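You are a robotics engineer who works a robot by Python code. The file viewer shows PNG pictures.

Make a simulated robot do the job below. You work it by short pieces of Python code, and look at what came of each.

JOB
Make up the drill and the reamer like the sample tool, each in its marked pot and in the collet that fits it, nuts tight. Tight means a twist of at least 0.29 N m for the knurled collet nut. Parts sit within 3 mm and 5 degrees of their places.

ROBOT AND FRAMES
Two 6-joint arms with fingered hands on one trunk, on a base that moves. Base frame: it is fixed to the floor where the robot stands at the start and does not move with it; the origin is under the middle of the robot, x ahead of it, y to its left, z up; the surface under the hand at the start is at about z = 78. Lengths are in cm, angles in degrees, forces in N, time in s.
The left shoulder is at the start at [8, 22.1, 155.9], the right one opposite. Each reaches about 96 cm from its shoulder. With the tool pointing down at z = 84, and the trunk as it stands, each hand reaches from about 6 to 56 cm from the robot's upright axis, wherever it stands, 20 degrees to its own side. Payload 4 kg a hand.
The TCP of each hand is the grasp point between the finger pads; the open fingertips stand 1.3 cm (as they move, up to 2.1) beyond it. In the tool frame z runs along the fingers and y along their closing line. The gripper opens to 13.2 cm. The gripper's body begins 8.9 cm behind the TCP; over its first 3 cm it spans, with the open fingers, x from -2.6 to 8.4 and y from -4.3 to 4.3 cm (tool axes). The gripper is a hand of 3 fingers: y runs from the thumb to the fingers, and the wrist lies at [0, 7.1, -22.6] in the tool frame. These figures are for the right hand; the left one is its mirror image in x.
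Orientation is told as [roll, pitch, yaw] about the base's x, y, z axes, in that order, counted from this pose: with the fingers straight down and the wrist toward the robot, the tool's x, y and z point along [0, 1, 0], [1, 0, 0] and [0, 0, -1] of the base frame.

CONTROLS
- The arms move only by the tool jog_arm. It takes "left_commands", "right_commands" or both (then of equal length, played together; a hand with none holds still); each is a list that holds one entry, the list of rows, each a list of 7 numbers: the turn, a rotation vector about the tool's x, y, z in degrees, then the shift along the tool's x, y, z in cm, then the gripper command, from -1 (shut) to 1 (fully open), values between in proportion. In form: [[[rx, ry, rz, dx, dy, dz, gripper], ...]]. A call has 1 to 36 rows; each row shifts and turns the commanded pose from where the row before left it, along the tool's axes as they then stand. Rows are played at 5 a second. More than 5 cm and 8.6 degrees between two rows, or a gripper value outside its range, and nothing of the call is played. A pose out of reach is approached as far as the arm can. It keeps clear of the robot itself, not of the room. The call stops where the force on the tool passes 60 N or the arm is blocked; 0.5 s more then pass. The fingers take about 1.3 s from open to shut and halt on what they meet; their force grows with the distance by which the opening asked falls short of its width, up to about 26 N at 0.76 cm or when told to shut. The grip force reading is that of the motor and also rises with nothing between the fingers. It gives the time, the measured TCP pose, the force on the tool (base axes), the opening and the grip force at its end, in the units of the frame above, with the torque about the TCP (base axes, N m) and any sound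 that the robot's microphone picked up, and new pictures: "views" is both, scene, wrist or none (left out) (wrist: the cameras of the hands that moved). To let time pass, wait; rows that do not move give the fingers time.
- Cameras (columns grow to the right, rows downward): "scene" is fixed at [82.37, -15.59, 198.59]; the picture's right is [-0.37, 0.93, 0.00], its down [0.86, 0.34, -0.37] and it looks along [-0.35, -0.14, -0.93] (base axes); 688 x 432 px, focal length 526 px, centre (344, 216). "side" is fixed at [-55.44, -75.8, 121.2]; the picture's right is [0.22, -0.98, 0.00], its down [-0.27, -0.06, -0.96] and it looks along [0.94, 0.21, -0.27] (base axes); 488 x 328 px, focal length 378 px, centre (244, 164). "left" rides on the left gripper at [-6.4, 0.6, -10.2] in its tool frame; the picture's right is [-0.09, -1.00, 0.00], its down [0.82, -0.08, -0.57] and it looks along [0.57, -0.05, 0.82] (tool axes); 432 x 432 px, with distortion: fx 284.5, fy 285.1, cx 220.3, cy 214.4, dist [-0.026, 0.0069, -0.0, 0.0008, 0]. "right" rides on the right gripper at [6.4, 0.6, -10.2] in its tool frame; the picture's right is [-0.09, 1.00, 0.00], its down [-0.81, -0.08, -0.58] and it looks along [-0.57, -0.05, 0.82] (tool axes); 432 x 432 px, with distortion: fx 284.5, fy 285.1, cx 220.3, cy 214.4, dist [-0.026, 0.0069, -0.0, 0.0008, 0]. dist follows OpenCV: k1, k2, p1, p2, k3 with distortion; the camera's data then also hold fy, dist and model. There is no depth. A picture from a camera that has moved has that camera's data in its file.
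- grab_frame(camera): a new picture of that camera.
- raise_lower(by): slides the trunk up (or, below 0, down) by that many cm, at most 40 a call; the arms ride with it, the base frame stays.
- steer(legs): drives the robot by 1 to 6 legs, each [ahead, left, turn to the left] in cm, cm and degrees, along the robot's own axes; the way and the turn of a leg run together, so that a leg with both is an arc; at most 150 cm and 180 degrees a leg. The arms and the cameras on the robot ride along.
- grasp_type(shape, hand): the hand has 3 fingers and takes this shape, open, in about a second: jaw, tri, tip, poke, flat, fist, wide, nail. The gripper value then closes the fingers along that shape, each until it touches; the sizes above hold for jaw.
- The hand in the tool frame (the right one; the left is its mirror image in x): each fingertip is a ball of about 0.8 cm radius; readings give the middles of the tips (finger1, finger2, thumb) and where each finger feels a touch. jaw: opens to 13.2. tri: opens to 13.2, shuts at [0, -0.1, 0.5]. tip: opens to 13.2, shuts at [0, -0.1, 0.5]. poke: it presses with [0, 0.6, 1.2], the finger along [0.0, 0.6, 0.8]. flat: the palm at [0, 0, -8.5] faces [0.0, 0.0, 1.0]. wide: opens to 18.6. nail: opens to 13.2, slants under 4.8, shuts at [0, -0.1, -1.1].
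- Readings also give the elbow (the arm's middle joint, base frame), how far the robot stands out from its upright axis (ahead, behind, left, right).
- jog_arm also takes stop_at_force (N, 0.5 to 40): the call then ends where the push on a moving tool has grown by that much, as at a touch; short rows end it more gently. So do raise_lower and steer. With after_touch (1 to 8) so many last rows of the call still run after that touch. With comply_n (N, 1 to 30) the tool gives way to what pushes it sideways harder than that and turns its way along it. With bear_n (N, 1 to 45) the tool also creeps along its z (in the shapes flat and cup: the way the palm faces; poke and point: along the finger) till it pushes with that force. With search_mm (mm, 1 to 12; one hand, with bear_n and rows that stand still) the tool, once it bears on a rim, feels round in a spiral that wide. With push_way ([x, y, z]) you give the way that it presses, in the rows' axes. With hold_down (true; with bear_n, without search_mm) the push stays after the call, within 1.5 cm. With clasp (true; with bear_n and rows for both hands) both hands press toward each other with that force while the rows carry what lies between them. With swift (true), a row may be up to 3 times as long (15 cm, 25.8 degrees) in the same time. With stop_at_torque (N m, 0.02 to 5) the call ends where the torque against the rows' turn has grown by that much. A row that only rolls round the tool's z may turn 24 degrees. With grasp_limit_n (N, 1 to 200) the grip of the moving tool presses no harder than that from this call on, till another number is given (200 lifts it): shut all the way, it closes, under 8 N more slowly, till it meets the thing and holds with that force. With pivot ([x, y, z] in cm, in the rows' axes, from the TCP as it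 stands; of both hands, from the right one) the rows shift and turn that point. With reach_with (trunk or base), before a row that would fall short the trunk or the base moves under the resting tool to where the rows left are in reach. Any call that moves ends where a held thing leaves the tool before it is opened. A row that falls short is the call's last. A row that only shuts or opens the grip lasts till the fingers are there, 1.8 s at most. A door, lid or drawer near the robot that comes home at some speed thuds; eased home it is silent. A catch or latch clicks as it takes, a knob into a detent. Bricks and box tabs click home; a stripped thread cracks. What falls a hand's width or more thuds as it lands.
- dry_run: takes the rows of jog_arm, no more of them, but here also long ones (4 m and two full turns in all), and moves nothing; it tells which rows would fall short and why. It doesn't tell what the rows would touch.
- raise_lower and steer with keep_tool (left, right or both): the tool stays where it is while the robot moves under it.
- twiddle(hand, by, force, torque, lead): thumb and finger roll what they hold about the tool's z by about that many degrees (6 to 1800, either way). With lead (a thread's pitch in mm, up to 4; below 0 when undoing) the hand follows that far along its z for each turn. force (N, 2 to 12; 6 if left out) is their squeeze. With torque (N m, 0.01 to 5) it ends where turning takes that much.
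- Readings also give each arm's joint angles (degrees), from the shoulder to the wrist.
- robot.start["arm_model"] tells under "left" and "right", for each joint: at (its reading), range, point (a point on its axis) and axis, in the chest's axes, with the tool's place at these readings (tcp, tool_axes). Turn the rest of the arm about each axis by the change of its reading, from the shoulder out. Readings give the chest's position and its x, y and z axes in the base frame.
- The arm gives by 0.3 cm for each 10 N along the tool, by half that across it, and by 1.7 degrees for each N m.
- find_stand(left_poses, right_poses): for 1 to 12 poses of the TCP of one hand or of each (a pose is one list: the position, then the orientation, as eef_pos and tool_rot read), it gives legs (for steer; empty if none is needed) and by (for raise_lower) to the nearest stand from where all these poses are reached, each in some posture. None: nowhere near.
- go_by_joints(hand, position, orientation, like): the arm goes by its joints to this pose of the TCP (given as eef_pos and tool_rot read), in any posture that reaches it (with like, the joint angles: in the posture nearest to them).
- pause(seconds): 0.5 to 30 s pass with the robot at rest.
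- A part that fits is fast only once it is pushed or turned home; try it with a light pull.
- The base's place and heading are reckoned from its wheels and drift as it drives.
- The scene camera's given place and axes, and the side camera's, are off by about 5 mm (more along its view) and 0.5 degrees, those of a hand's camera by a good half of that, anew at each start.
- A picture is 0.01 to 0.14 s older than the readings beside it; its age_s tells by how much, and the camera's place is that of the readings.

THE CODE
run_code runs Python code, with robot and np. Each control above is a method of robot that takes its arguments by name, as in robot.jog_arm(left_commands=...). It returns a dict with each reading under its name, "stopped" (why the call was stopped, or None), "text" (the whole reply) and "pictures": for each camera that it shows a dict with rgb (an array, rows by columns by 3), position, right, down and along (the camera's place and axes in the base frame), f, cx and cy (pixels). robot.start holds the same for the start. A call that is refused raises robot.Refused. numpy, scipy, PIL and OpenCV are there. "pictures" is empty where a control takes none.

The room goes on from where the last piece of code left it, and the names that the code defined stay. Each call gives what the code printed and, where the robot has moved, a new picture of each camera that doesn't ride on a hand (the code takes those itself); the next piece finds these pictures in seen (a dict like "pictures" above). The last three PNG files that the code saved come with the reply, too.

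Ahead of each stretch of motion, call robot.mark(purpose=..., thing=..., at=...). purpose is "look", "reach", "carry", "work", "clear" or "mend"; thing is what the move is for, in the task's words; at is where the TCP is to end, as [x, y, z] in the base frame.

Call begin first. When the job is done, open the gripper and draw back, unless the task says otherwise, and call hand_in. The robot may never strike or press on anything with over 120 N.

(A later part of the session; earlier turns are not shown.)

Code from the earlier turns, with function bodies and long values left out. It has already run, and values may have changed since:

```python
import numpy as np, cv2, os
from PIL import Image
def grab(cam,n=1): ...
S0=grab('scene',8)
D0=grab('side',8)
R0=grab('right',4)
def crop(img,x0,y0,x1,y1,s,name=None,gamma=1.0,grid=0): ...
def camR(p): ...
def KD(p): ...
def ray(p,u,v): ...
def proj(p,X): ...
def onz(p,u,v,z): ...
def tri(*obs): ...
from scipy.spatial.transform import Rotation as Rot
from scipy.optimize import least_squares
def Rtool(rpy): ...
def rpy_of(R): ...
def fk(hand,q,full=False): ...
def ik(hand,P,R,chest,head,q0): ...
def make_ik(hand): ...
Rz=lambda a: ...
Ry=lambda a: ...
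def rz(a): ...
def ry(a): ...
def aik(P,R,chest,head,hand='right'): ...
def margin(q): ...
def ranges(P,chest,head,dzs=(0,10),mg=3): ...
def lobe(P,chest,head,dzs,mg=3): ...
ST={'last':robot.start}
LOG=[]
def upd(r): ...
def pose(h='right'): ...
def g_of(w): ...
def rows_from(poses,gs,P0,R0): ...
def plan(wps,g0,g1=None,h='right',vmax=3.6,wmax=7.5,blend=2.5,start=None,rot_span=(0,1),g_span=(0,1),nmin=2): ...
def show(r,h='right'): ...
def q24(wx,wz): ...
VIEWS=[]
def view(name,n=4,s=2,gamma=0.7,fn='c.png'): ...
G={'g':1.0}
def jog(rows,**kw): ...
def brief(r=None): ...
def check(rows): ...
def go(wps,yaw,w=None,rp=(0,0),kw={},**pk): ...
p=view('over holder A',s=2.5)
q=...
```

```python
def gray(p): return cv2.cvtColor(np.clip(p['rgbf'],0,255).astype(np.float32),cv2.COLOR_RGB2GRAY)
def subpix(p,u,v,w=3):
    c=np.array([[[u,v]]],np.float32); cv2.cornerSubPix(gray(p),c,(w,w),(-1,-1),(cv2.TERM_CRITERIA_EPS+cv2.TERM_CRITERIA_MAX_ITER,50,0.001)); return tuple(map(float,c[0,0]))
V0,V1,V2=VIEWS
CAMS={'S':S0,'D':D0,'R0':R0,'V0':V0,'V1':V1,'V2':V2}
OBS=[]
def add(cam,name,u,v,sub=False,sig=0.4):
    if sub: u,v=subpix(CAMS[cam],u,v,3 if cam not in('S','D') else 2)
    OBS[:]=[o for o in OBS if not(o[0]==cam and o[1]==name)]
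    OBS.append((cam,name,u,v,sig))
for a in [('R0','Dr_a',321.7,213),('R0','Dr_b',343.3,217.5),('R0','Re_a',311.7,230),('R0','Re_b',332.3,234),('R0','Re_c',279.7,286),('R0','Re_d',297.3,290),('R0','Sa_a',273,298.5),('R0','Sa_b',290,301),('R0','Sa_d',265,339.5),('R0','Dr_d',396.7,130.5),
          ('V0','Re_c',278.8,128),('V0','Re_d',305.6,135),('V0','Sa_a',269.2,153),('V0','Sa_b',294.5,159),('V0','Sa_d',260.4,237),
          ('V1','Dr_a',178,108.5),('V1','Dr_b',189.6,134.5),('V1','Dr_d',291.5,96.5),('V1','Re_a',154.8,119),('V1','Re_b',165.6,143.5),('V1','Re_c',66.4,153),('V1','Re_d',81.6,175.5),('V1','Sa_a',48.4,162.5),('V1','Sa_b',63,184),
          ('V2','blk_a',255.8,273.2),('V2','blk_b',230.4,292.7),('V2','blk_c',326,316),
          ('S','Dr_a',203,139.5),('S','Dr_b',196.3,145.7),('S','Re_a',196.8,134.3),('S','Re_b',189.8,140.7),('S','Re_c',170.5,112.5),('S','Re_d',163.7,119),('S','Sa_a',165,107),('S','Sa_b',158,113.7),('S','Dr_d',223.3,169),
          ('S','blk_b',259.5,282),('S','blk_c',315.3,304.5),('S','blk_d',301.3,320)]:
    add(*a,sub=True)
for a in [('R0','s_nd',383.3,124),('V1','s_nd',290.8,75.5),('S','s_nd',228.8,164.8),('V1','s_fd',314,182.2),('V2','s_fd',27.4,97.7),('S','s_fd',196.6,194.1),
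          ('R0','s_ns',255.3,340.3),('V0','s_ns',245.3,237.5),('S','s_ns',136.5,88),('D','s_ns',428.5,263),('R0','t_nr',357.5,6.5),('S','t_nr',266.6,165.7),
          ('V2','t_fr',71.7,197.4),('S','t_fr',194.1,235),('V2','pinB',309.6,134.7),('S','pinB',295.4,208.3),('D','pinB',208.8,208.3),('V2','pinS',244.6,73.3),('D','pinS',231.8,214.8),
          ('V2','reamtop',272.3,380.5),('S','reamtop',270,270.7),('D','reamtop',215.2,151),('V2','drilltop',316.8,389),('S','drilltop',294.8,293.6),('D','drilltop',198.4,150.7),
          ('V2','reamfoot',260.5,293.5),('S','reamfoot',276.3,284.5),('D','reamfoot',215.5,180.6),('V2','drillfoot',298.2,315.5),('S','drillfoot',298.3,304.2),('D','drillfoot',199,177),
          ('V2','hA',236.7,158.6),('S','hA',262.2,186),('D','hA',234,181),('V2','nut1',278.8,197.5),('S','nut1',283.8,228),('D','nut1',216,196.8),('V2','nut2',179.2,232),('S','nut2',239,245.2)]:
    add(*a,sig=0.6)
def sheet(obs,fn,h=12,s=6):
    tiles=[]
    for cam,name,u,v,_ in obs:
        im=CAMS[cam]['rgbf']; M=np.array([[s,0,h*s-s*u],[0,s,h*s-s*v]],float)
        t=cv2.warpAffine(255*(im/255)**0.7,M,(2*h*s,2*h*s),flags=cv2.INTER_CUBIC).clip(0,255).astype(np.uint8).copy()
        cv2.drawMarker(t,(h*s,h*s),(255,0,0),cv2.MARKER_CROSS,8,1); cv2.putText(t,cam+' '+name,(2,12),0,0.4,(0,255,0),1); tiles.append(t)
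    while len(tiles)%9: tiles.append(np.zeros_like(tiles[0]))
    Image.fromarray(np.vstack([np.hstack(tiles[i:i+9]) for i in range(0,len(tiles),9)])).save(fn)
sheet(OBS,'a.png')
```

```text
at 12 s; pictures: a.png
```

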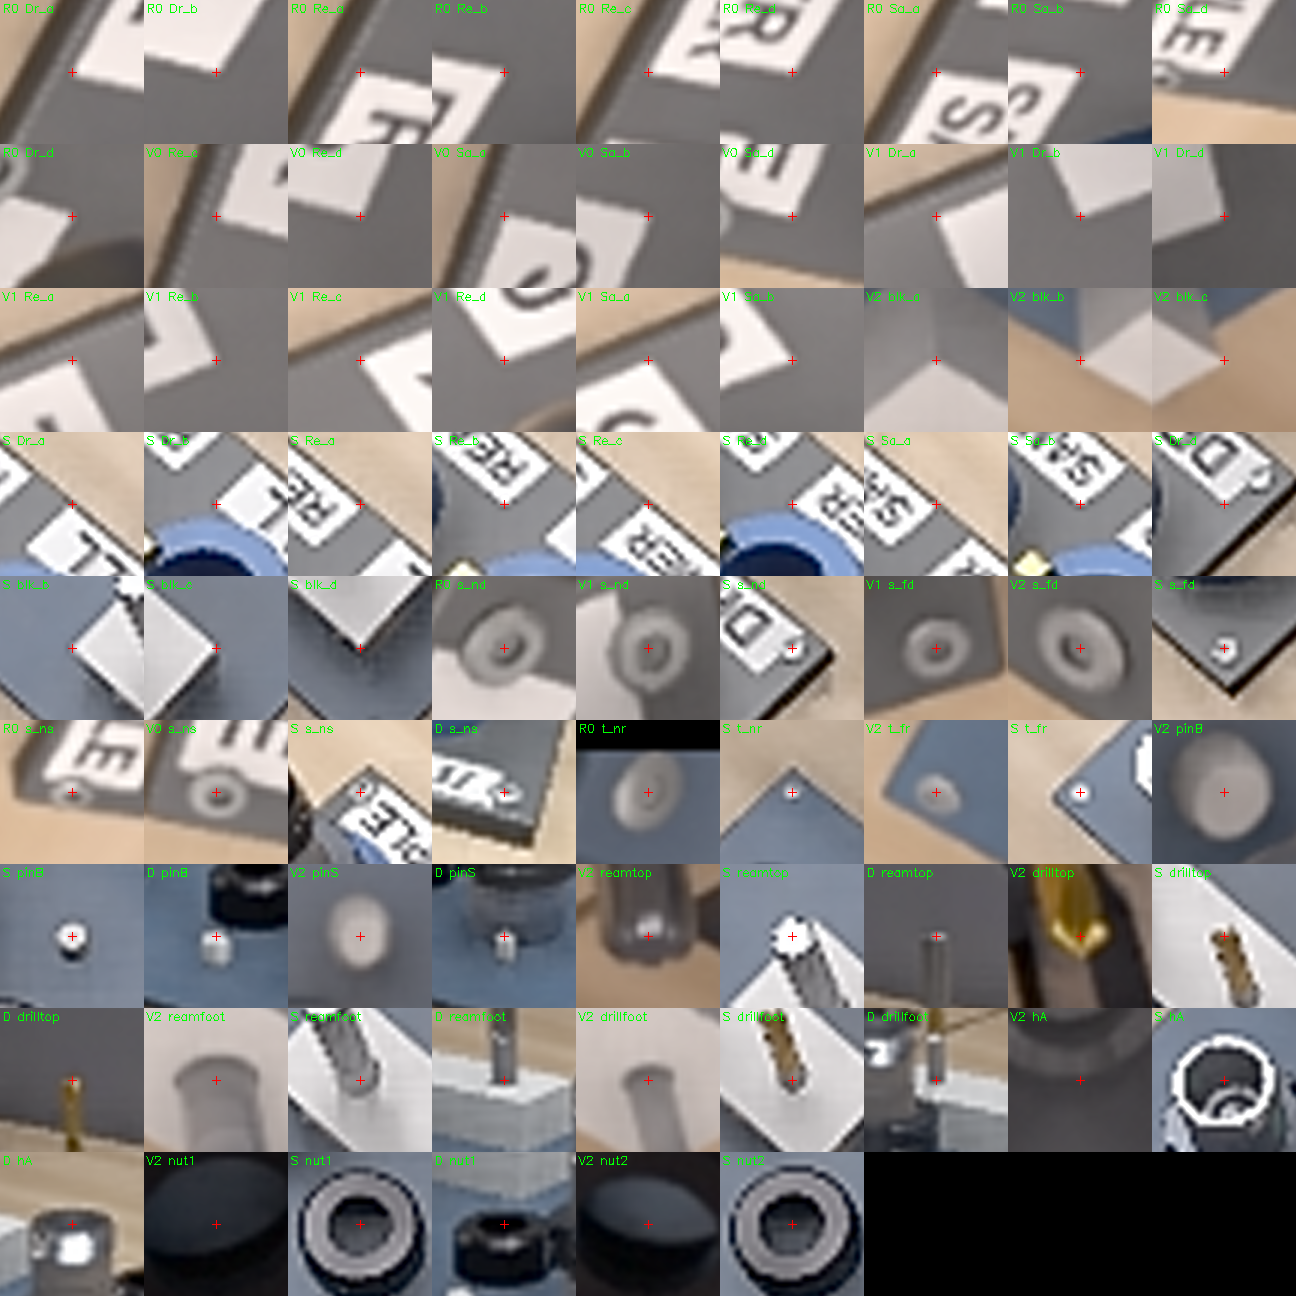

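```python
for a in [('S','Dr_a',203,139.7),('S','Dr_b',196.5,145.7),('S','Re_a',196.6,134.3),('S','Re_b',189.8,140.5),('S','Re_c',170.5,112.7),('S','Re_d',163.9,119),('S','Sa_a',164.8,107),('S','Sa_b',158,113.5),('S','Dr_d',223.3,168.8),
          ('S','blk_b',259.7,282),('S','blk_c',315.1,304.5),('S','blk_d',301.3,319.8)]: add(*a,sig=0.5)
add('V1','s_fd',314.1,182.0);add('V2','s_fd',27.6,97.7)
MP=np.array([6.4,0.6,-10.2]); MR=np.mean([camR(v)@v['R'] for v in VIEWS],0); U_,_,Vt_=np.linalg.svd(MR); MR=U_@Vt_
R0['P']=np.array(robot.start['right_eef_pos']);R0['R']=Rtool(robot.start['right_tool_rot'])
def rv(x): return Rot.from_rotvec(x,degrees=True).as_matrix()
def tcp_est(v):
    Rc=camR(v).T@MR; R=v['R']@rv(0.5*Rot.from_matrix(v['R'].T@Rc).as_rotvec(degrees=True))
    return 0.5*(v['P']+v['position']-R@MP),R
def mk(p,pos,Rc):
    q=dict(p); q['position']=pos; q['right'],q['down'],q['along']=Rc; return q
def handcam(v,mount,d=np.zeros(6)):
    P,R=tcp_est(v); P=P+d[:3]; R=rv(d[3:])@R
    q=mk(v,P+R@(MP+mount[:3]),MR@rv(mount[3:]).T@R.T); q['Pt'],q['Rt']=P,R; return q
PLANES={'lab':['Dr_a','Dr_b','Dr_d','Re_a','Re_b','Re_c','Re_d','Sa_a','Sa_b','Sa_d'],'scr':['s_nd','s_fd','s_ns'],'blk':['blk_a','blk_b','blk_c','blk_d','reamfoot','drillfoot'],'ts':['t_nr','t_fr','t_nl','t_fl'],'pin':['pinB','pinS'],'nut':['nut1','nut2']}
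SOL={'mount':np.zeros(6),'pts':{}}
def BA(verbose=True,extra=None):
    cams=[c for c in CAMS if any(o[0]==c for o in OBS)]; names=sorted({o[1] for o in OBS})
    X0=[]
    for nme in names:
        if nme in SOL['pts']: X0.append(SOL['pts'][nme]); continue
        ob=[(CAMS[o[0]],o[2],o[3]) for o in OBS if o[1]==nme]
        X0.append(tri(*ob)[0] if len(ob)>1 else onz(*ob[0],81))
    x0=np.r_[SOL['mount'],np.zeros(3),np.zeros(6*len(cams)),np.ravel(X0)]
    byc={c:[o for o in OBS if o[0]==c] for c in cams}
    def unpack(x):
        mount=x[:6]; od=x[6:9]; C={}
        for i,c in enumerate(cams):
            d=x[9+6*i:15+6*i]; p=CAMS[c]
            q=mk(p,p['position']+d[:3],camR(p)@rv(d[3:]).T) if c in('S','D') else handcam(p,mount,d)
            if c in('S','D','R0'):
                Ro=rz(od[2]); q=mk(q,Ro@q['position']+[od[0],od[1],0],camR(q)@Ro.T)
            C[c]=q
        return C,dict(zip(names,x[9+6*len(cams):].reshape(-1,3)))
    def f(x):
        C,X=unpack(x); r=[x[:3]/0.3,x[3:6]/0.3,x[6:9]/[.5,.5,.3]]
        for i,c in enumerate(cams):
            d=x[9+6*i:15+6*i]; r.append(d/([.6]*3+[.5]*3 if c in('S','D') else [.05]*3+[.07]*3))
            o=byc[c]; r.append(((proj(C[c],[X[a[1]] for a in o])-np.array([a[2:4] for a in o]))/np.array([a[4] for a in o])[:,None]).ravel())
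        for k,v in PLANES.items():
            z=np.array([X[a][2] for a in v if a in X])
            if len(z)>1: r.append((z-z.mean())/0.02)
        if extra: r.append(extra(C,X,x[:6]))
        return np.concatenate(r)
    s=least_squares(f,x0,loss='soft_l1',f_scale=2,max_nfev=30)
    C,X=unpack(s.x); cov=np.linalg.pinv(s.jac.T@s.jac); sd=np.sqrt(np.diag(cov))
    SOL.update(mount=s.x[:6],C=C,pts=X,sd=sd)
    print('mount',s.x[:6],'sd',sd[:6],'odo',s.x[6:9],'cost',s.cost,len(s.fun)-len(x0))
    if verbose:
        for i,c in enumerate(cams):
            o=byc[c]; e=proj(C[c],[X[a[1]] for a in o])-np.array([a[2:4] for a in o]); print(c,s.x[9+6*i:15+6*i],'rms',np.sqrt((e**2).mean()).round(2),[(a[1],b.round(1)) for a,b in zip(o,e) if abs(b).max()>1])
        for i,k in enumerate(names): print(k,X[k],sd[9+6*len(cams)+3*i:][:3])
BA()
```

```text
mount [ 0.14 -0.22 -0.02  0.29 -0.23 -0.06] sd [0.11 0.13 0.28 0.18 0.16 0.22] odo [-0.05  0.1   0.  ] cost 12.599867753151496 97
S [-0.01  0.21 -0.04  0.06  0.01 -0.34] rms 0.25 []
D [ 0.45  0.16 -0.01 -0.23 -0.13  0.06] rms 0.22 []
R0 [-0.   -0.    0.01 -0.02  0.01  0.  ] rms 0.13 []
V0 [ 0.02 -0.02  0.   -0.01 -0.01  0.01] rms 0.14 []
V1 [-0.05  0.02 -0.02  0.02  0.03 -0.02] rms 0.11 []
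V2 [ 0.03 -0.    0.01 -0.   -0.02  0.01] rms 0.12 []
Dr_a [ 31.17 -74.34  79.14] [0.1  0.1  0.35]
Dr_b [ 33.6  -75.22  79.15] [0.11 0.11 0.35]
Dr_d [ 36.98 -65.82  79.14] [0.11 0.09 0.35]
Re_a [ 30.33 -76.69  79.14] [0.1  0.11 0.35]
Re_b [ 32.77 -77.56  79.14] [0.11 0.12 0.35]
Re_c [ 26.97 -86.1   79.14] [0.11 0.14 0.35]
Re_d [ 29.44 -86.98  79.14] [0.12 0.15 0.35]
Sa_a [ 26.1  -88.45  79.14] [0.12 0.15 0.35]
Sa_b [ 28.59 -89.31  79.14] [0.13 0.16 0.35]
Sa_d [ 25.24 -98.71  79.14] [0.16 0.21 0.35]
blk_a [ 56.63 -42.56  81.57] [0.2  0.18 0.35]
blk_b [ 60.84 -44.16  81.58] [0.21 0.18 0.35]
blk_c [ 60.94 -30.38  81.57] [0.23 0.22 0.35]
blk_d [ 65.22 -31.93  81.57] [0.26 0.25 0.35]
drillfoot [ 62.2  -33.9   81.57] [0.24 0.22 0.35]
drilltop [ 62.03 -33.99  90.85] [0.24 0.22 0.33]
hA [ 41.21 -51.47  88.4 ] [0.14 0.12 0.34]
nut1 [ 46.63 -44.51  80.98] [0.16 0.15 0.35]
nut2 [ 54.26 -52.57  80.98] [0.19 0.15 0.35]
pinB [ 40.35 -44.33  79.73] [0.14 0.14 0.35]
pinS [ 37.68 -51.79  79.73] [0.11 0.11 0.36]
reamfoot [ 59.84 -40.49  81.57] [0.22 0.19 0.35]
reamtop [ 59.69 -40.6   91.94] [0.23 0.2  0.32]
s_fd [ 45.78 -68.66  79.27] [0.14 0.12 0.34]
s_nd [ 35.46 -64.97  79.27] [0.11 0.09 0.34]
s_ns [ 23.51 -98.45  79.26] [0.16 0.2  0.34]
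t_fr [ 55.47 -64.64  78.68] [0.2  0.16 0.37]
t_nr [ 31.88 -56.11  78.68] [0.11 0.09 0.37]
at 12 s; pictures: none, as the robot has not moved
```

```python
from scipy.ndimage import map_coordinates, gaussian_filter
def circ(c,r,a=None):
    a=np.radians(np.arange(0,360,5) if a is None else np.array(a,float)); return np.stack([c[0]+r*np.cos(a),c[1]+r*np.sin(a),np.full(len(a),c[2])],1)
def overlay(p,box,s,curves,fn,gamma=0.6,grid=10):
    x0,y0,x1,y1=box; im=crop(p['rgbf'],x0,y0,x1,y1,s,None,gamma,grid)
    for k,c in enumerate(curves):
        uv=proj(p,c); col=[(255,0,0),(0,255,0),(0,255,255),(255,0,255),(255,255,0)][k%5]
        for u,v in uv: cv2.circle(im,(int(round((u-x0+.5)*s-.5)),int(round((v-y0+.5)*s-.5))),1,col,-1)
    if fn: Image.fromarray(im).save(fn)
    return im
def ball(p,c,r=0.8):
    d=c-p['position']; L=np.linalg.norm(d); d=d/L; a=np.cross(d,[0,0,1.]); a/=np.linalg.norm(a); b=np.cross(d,a); t=np.radians(np.arange(0,360,10))
    return c-d*r*r/L+r*np.sqrt(1-r*r/L/L)*(np.outer(np.cos(t),a)+np.outer(np.sin(t),b))
def edges(p,c,r,ang,search=2.5,sign=0,minmag=1.5):
    im=gaussian_filter(255*(p['rgbf']/255)**0.7,(0.5,0.5,0))
    uv=proj(p,circ(c,r,ang)); t=proj(p,circ(c,r,np.array(ang)+1))-uv; n=np.stack([t[:,1],-t[:,0]],1); n/=np.linalg.norm(n,axis=1)[:,None]
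    n*=np.sign(((proj(p,circ(c,r*1.01,ang))-uv)*n).sum(1))[:,None]
    ss=np.arange(-search-.5,search+.51,0.1); out=[]
    for q,m in zip(uv,n):
        xy=q+np.outer(ss,m)
        if xy.min()<1 or xy[:,0].max()>im.shape[1]-2 or xy[:,1].max()>im.shape[0]-2: continue
        pr=np.stack([map_coordinates(im[...,k],[xy[:,1],xy[:,0]],order=3,prefilter=False) for k in range(3)],1)
        d=pr[10:]-pr[:-10]; g=np.linalg.norm(d,axis=1) if sign==0 else sign*d.sum(1)/1.73
        i=np.argmax(g)
        if 0<i<len(g)-1 and g[i]>minmag: out.append(q+m*ss[i+5])
    return np.array(out)
def fitcirc(p,c,r,ang=None,fix_r=False,search=(4,2,1.5),sign=0):
    ang=np.arange(0,360,4) if ang is None else np.array(ang); c=np.array(c,float)
    for se in search:
        E=edges(p,c,r,ang,se,sign); W=np.array([onz(p,u,v,c[2]) for u,v in E])
        f=lambda x:np.hypot(W[:,0]-x[0],W[:,1]-x[1])-(r if fix_r else x[2])
        s=least_squares(f,[c[0],c[1],r],loss='cauchy',f_scale=0.02); c[:2]=s.x[:2]
        if not fix_r: r=s.x[2]
    return c,r,float(np.median(abs(s.fun))),E
def pr(name,o): print(name,np.round(o[0],3).tolist(),'r %.3f mad %.3f n %d'%(o[1],o[2],len(o[3])))
C=SOL['C']; c2=C['V2']
hA_in=fitcirc(c2,SOL['pts']['hA'],1.5,sign=1); pr('hA inner',hA_in)
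hA_out=fitcirc(c2,hA_in[0],1.8,search=(2,1.5)); pr('hA outer',hA_out)
pD=fitcirc(C['V1'],[39.45,-72.1,82.5],2.1,sign=1); pr('potD',pD)
pR=fitcirc(C['V1'],[35.3,-83.9,82.5],2.1,sign=1); pr('potR V1',pR)
pR0=fitcirc(C['V0'],[35.3,-83.9,82.5],2.1,sign=1); pr('potR V0',pR0)
tips=[ball(c2,c2['Pt']+c2['Rt']@t) for t in V2['tips']]
overlay(c2,(90,70,360,240),4,tips+[circ(hA_in[0],hA_in[1]),circ(hA_out[0],hA_out[1]),circ([*hA_in[0][:2],83.6],2.75)],'a.png')
overlay(C['V1'],(90,100,400,260),4,[circ(pD[0],pD[1]),circ(pR[0],pR[1]),circ(pD[0],3.5)]+[ball(C['V1'],C['V1']['Pt']+C['V1']['Rt']@t) for t in V1['tips']],'b.png')
```

```text
hA inner [41.314, -51.432, 88.404] r 1.642 mad 0.006 n 90
hA outer [41.318, -51.425, 88.404] r 1.877 mad 0.009 n 74
potD [39.519, -72.045, 82.5] r 2.457 mad 0.011 n 90
potR V1 [35.508, -84.046, 82.5] r 2.187 mad 0.038 n 53
potR V0 [35.342, -83.819, 82.5] r 2.452 mad 0.012 n 70
at 12 s; pictures: a.png, b.png
```

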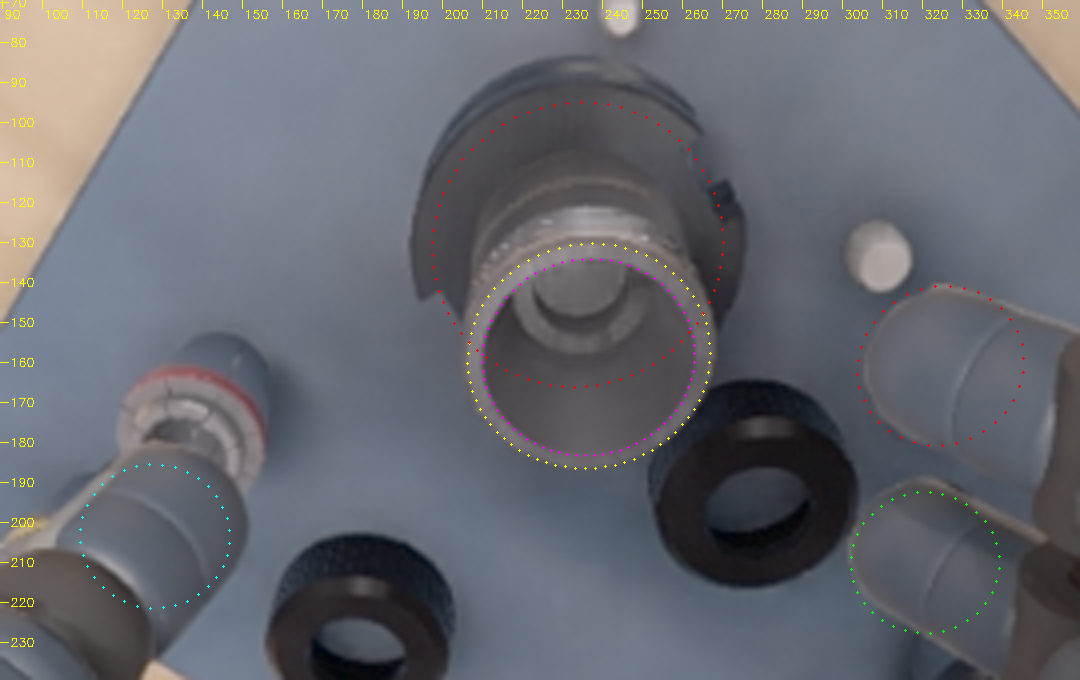

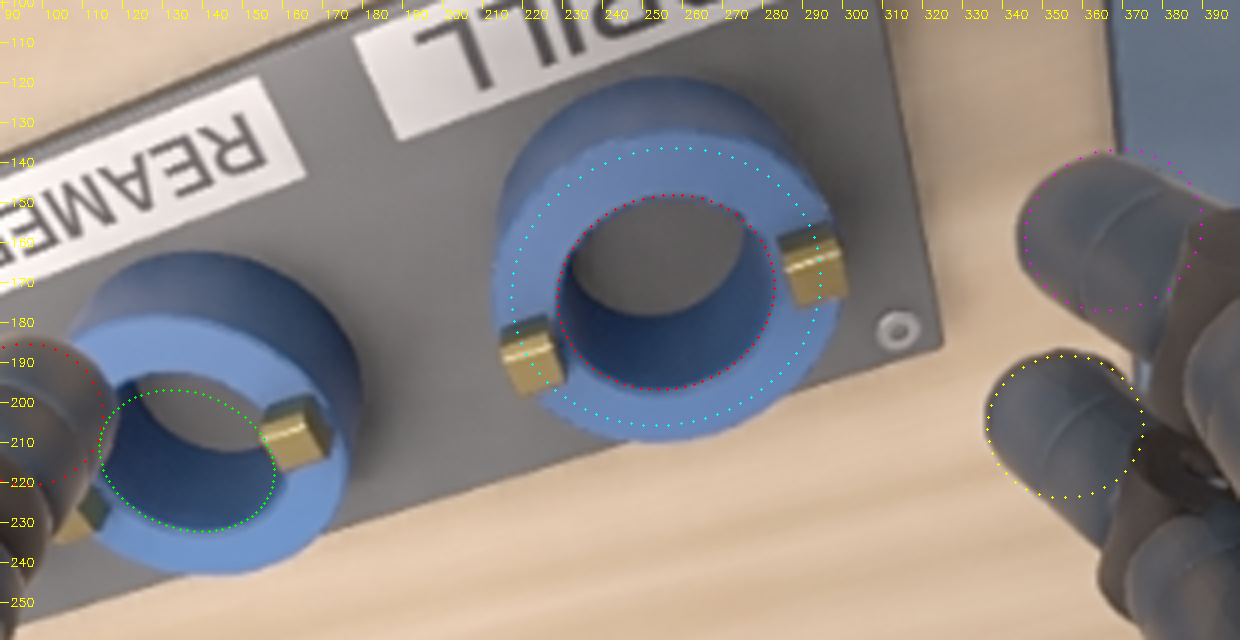

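```python
def rect(p,c,half=4.5,res=100,gamma=0.6,fn=None,lines=(),rs=(),stretch=False):
    """top view: x right, y up"""
    n=int(2*half*res); xs=(np.arange(n)+.5)/res-half
    X,Y=np.meshgrid(c[0]+xs,c[1]-xs); uv=proj(p,np.stack([X.ravel(),Y.ravel(),np.full(X.size,c[2])],1)).reshape(n,n,2).astype(np.float32)
    im=cv2.remap((255*(p['rgbf']/255)**gamma).astype(np.float32),uv[...,0],uv[...,1],cv2.INTER_CUBIC)
    if stretch: lo,hi=np.percentile(im,[1,99]); im=(im-lo)/(hi-lo)*255
    im=im.clip(0,255).astype(np.uint8).copy(); m=n/2
    for a,off in lines:
        d=np.array([np.cos(np.radians(a)),-np.sin(np.radians(a))]); nrm=np.array([d[1],-d[0]])
        for s in np.arange(-half,half,0.12): q=m+res*(d*s+nrm*off); cv2.circle(im,(int(q[0]),int(q[1])),1,(255,0,0),-1)
    for r in rs:
        for a in np.radians(np.arange(0,360,4)): cv2.circle(im,(int(m+res*r*np.cos(a)),int(m+res*r*np.sin(a))),1,(0,255,0),-1)
    if fn: Image.fromarray(im).save(fn)
    return im
for z in(82.3,82.5,82.7):
    a=fitcirc(C['V1'],[35.33,-83.82,z],2.45,sign=1,search=(2,1.5));b=fitcirc(C['V0'],[35.33,-83.82,z],2.45,sign=1,search=(3,1.5));c=fitcirc(C['R0'],[35.33,-83.82,z],2.45,sign=1,search=(3,1.5))
    pr('V1',a);pr('V0',b);pr('R0',c)
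for z in(83.4,83.7,84.0):
    pr('flange',fitcirc(c2,[41.31,-51.43,z],3.15,ang=np.r_[np.arange(165,305,3),np.arange(90,120,3)],search=(2,1.5)))
rect(c2,[41.31,-51.43,83.7],4.2,110,fn='a.png',lines=[(141.4,0.8),(141.4,-0.8)],rs=[3.15],stretch=True)
rect(C['V1'],[39.55,-72.05,83.7],4.8,100,fn='b.png',lines=[(70.4,0.6),(70.4,-0.6)],rs=[2.6,3.9])
print(np.degrees(np.arctan2(*(SOL['pts']['Dr_d']-SOL['pts']['Sa_d'])[1::-1])))
```

```text
V1 [35.409, -83.951, 82.3] r 2.462 mad 0.011 n 68
V0 [35.458, -83.878, 82.3] r 2.473 mad 0.013 n 70
R0 [35.495, -84.161, 82.3] r 2.422 mad 0.020 n 74
V1 [35.351, -83.802, 82.5] r 2.440 mad 0.011 n 67
V0 [35.341, -83.819, 82.5] r 2.451 mad 0.013 n 70
R0 [35.378, -83.898, 82.5] r 2.398 mad 0.019 n 74
V1 [35.29, -83.654, 82.7] r 2.418 mad 0.011 n 67
V0 [35.225, -83.76, 82.7] r 2.429 mad 0.013 n 70
R0 [35.257, -83.637, 82.7] r 2.374 mad 0.019 n 74
flange [41.411, -51.382, 83.4] r 3.215 mad 0.008 n 47
flange [41.316, -51.432, 83.7] r 3.170 mad 0.007 n 45
flange [41.22, -51.48, 84.0] r 3.126 mad 0.007 n 45
70.35064120547517
at 12 s; pictures: a.png, b.png
```

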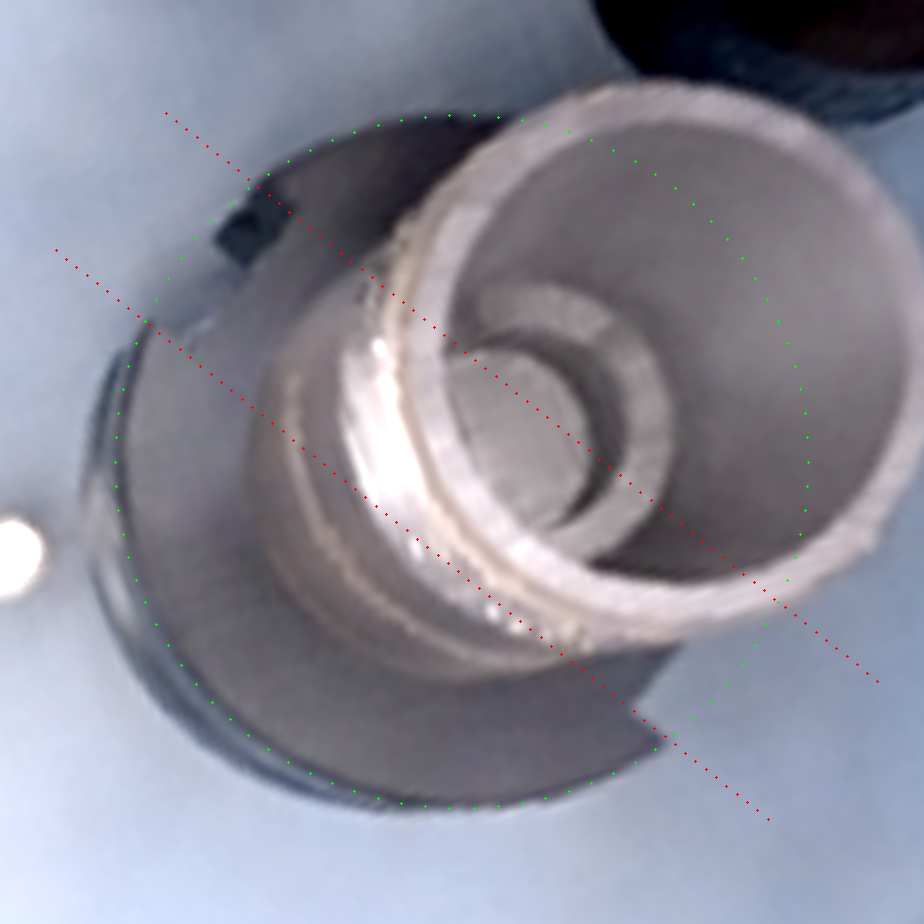

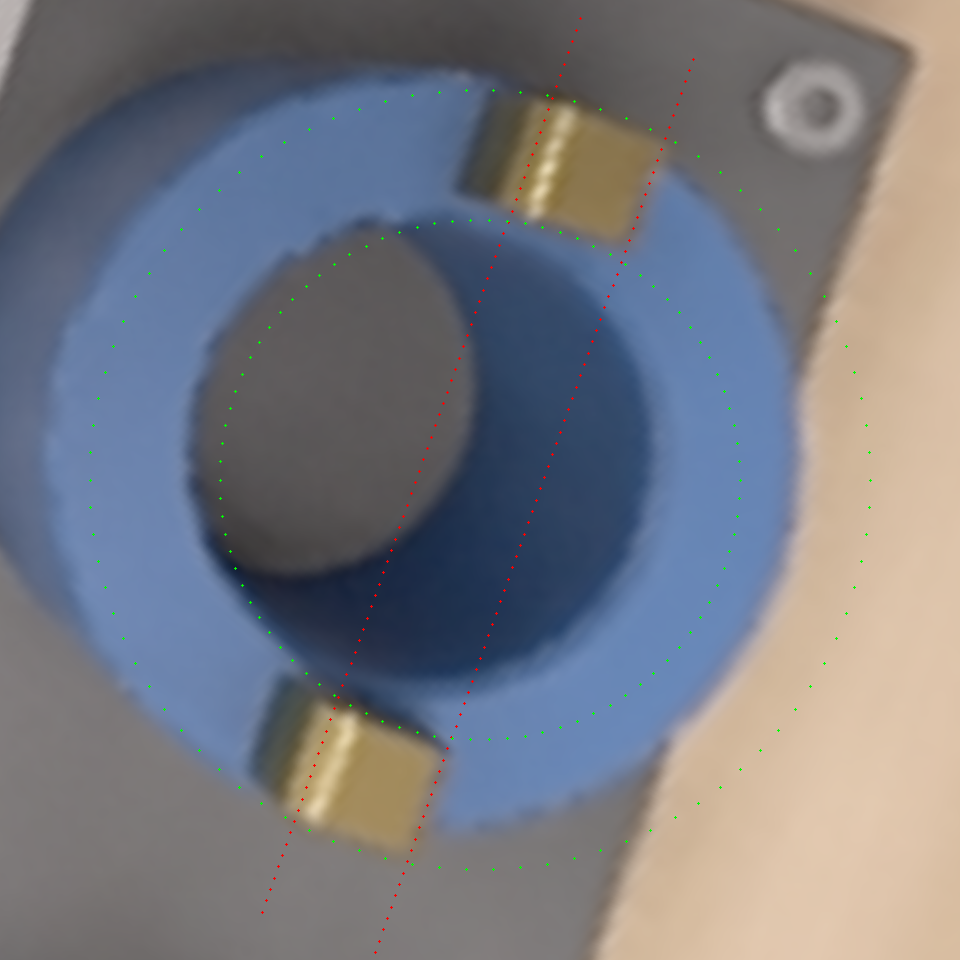

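```python
def pose(h='right'):
    r=ST['last']
    if h=='right' and ST.get('est_for') is r: return ST['est']
    return np.array(r[h+'_eef_pos'],float),Rtool(r[h+'_tool_rot'])
def set_est(P,R): ST['est']=(np.array(P),np.array(R)); ST['est_for']=ST['last']
set_est(c2['Pt'],c2['Rt'])
def view(name,n=4,s=2.5,gamma=0.7,fn='c.png'):
    p=grab('right',n); r=ST['last']; p['P'],p['R']=np.array(r['right_eef_pos'],float),Rtool(r['right_tool_rot']); p['name']=name; p['tips']=np.array(r['right_fingertips']); VIEWS.append(p)
    key='V%d'%(len(VIEWS)-1); CAMS[key]=p
    if fn: crop(p['rgbf'],0,0,432,432,s,fn,gamma,20)
    c=handcam(p,SOL['mount']); c['key']=key; set_est(c['Pt'],c['Rt']); print(key,name,'TCP',c['Pt'],rpy_of(c['Rt'])); return c
c0=C['V0']
for z in(84.2,84.5,84.8): pr('sample flange',fitcirc(c0,[31.15,-95.55,z],3.15,ang=np.r_[np.arange(100,200,3),np.arange(-10,40,3)],search=(3,1.5)))
hA=np.array([41.316,-51.43,88.4])
tgt=hA+Rtool([0,0,115])@[0,-0.09,0]; tgt[2]=86.4
go([[tgt[0],tgt[1],91.5],tgt],115,vmax=2.0,blend=1.5)
c3=view('at holder A')
o=fitcirc(c3,hA,1.642,sign=1); pr('hA',o); print('in tool',c3['Rt'].T@(o[0]-c3['Pt']))
```

```text
sample flange [31.226, -95.394, 84.2] r 3.193 mad 0.019 n 37
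sample flange [31.249, -95.773, 84.5] r 3.159 mad 0.007 n 43
sample flange [31.119, -95.49, 84.8] r 3.111 mad 0.009 n 44
t 13.7 stop None P [41.22, -51.52, 86.47] rot [0.1, -0.1, 115.0] F [0.3, -0.4, -0.9] T [0.02, 0.04, -0.02] open 6.83 grip 0.0
   tips [[1.21, 4.13, 0.51], [-1.21, 4.23, 0.46], [-0.04, -4.38, 0.38]] q [3.5, -11.3, 0.0, 92.1, -38.5, -64.9, -106.7] chest [0.96, -21.24, 155.86]
    right joints allow a turn about the tool's z of : [90.0, -40.0]
V3 at holder A TCP [ 41.35 -51.49  86.47] [  0.19  -0.14 115.03]
hA [41.378, -51.37, 88.4] r 1.657 mad 0.004 n 85
in tool [-0.07  0.1  -1.93]
at 14 s; pictures: scene, side, c.png
```

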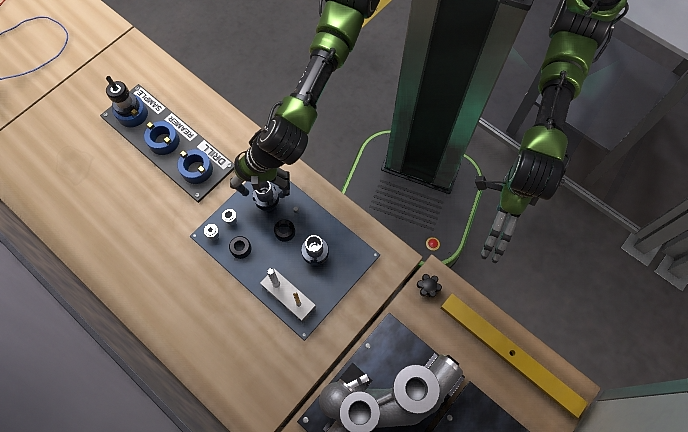

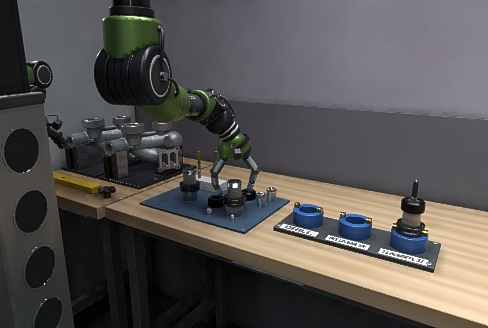

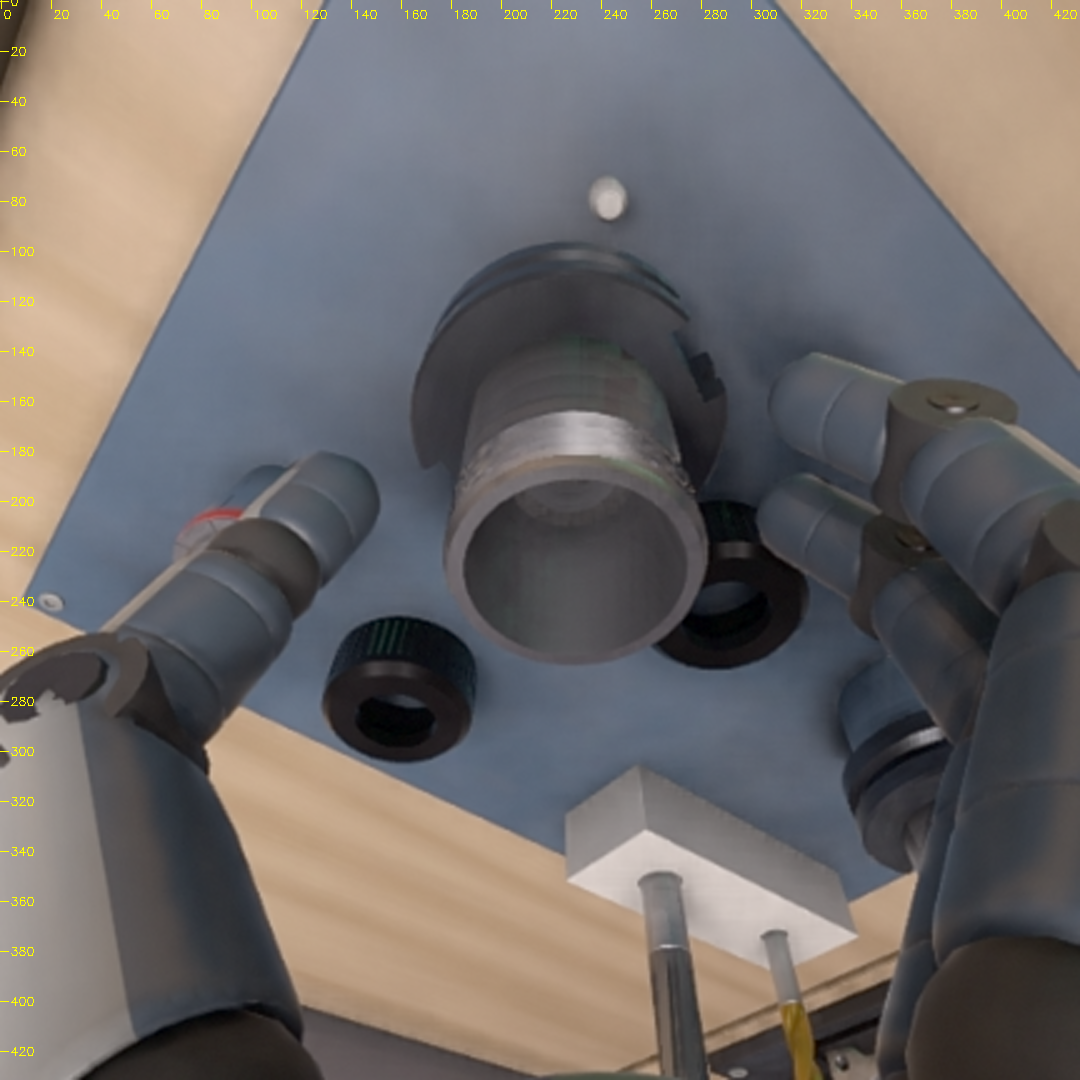

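```python
def grip(g,n=1,**kw):
    r=jog([[0,0,0,0,0,0,g]]*n,**kw); brief(r); return r
e0=pose()
grip(-1,2)
c4=view('holder A gripped',fn='b.png')
o=fitcirc(c4,o[0],1.655,sign=1); pr('hA',o); print('in tool',c4['Rt'].T@(o[0]-c4['Pt']))
potR=np.array([35.33,-83.80,82.53]); potD=np.array([39.52,-72.04,82.53])
```

```text
t 16.0 stop None P [41.23, -51.57, 86.42] rot [0.1, -0.1, 115.1] F [0.0, -1.7, 1.1] T [0.03, 0.01, 0.05] open 3.25 grip 26.4
   tips [[1.19, 2.43, 0.42], [-1.16, 2.27, 0.55], [0.0, -2.5, 0.29]] q [3.6, -11.3, 0.0, 92.1, -38.4, -64.8, -106.8] chest [0.96, -21.29, 155.86]
    right_mean force : [0.17, -0.19, 0.02]
    right_touch : [[0.97, 1.92, 0.44], [-0.98, 1.8, 0.56], [0.14, -1.81, 0.32]]
    right joints allow a turn about the tool's z of : [90.0, -40.0]
V4 holder A gripped TCP [ 41.26 -51.52  86.45] [  0.09  -0.18 115.11]
hA [41.256, -51.291, 88.4] r 1.667 mad 0.004 n 85
in tool [-0.09  0.21 -1.95]
at 16 s; pictures: scene, side, b.png
```

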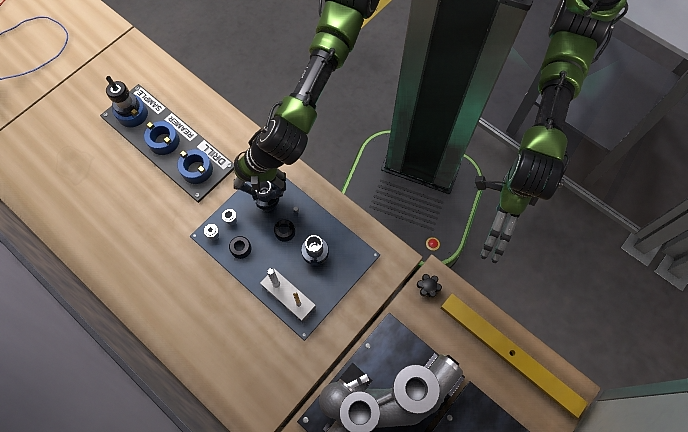

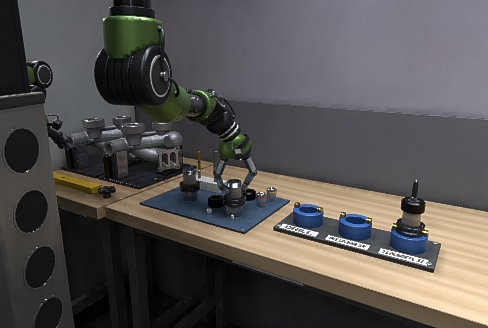

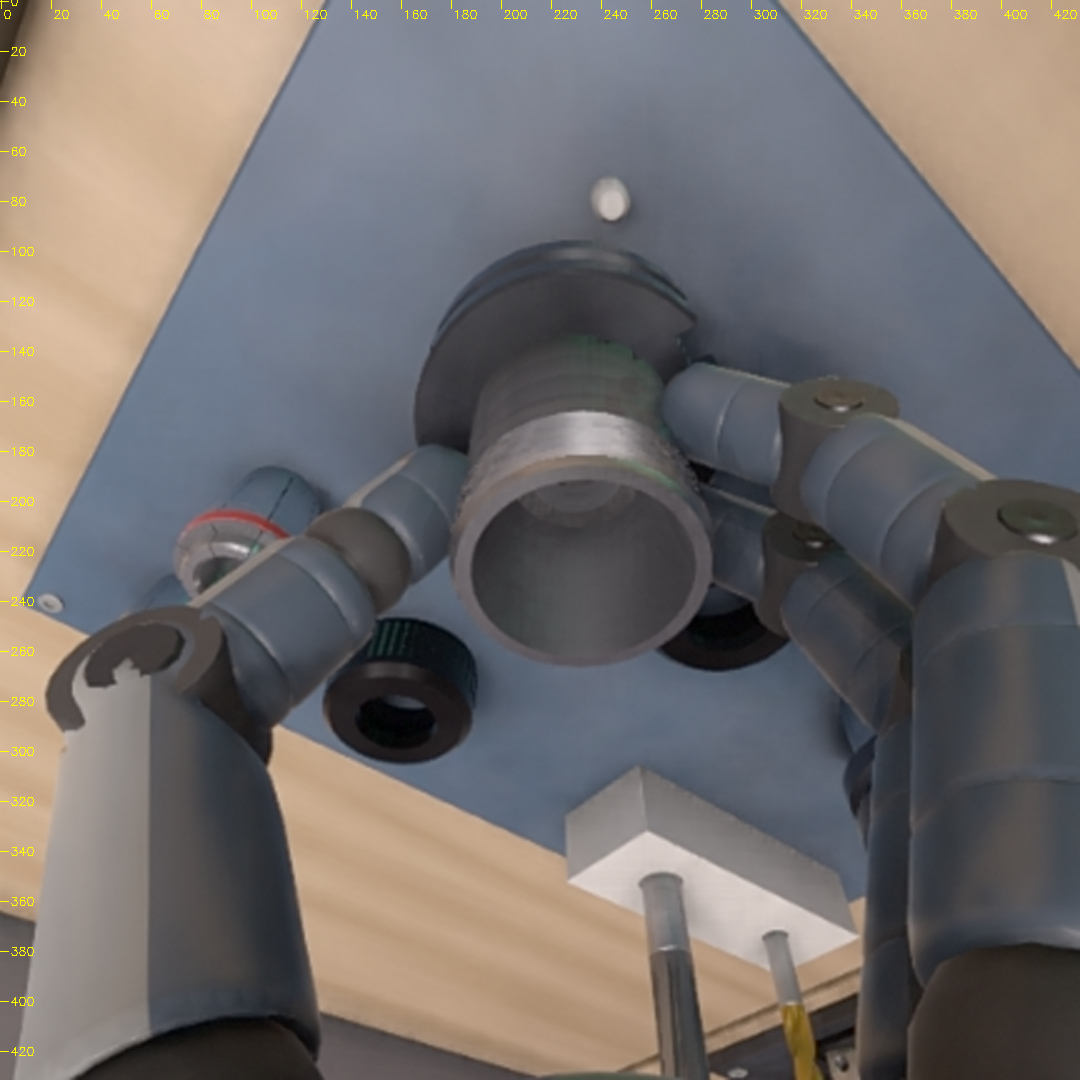

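```python
robot.mark(purpose='carry',thing='holder into the REAMER pot',at=[35.3,-83.8,87.3])
P,R=pose()
go([[P[0],P[1],93.6],[36.3,-79.5,93.6],[35.25,-83.9,92.6]],44,vmax=3.0,blend=2.0,rot_span=(0.12,0.95))
c5=view('holder A over pot')
```

```text
t 20.0 stop None P [35.35, -83.84, 92.67] rot [-0.4, -0.1, 44.3] F [0.3, -0.5, -10.1] T [0.0, 0.0, 0.03] open 3.2 grip 25.8
   tips [[1.19, 2.43, 0.42], [-1.16, 2.27, 0.55], [0.05, -2.3, 0.35]] q [48.5, 14.5, 0.0, 73.2, -40.0, -86.0, -90.2] chest [1.07, -21.62, 155.85]
    right_touch : [[0.76, 2.02, 0.51], [-1.08, 1.79, 0.53], [0.06, -1.79, 0.31]]
    right joints allow a turn about the tool's z of : [60.0, -70.0]
V5 holder A over pot TCP [ 35.33 -83.81  92.6 ] [-0.41 -0.09 44.26]
at 20 s; pictures: scene, side, c.png
```

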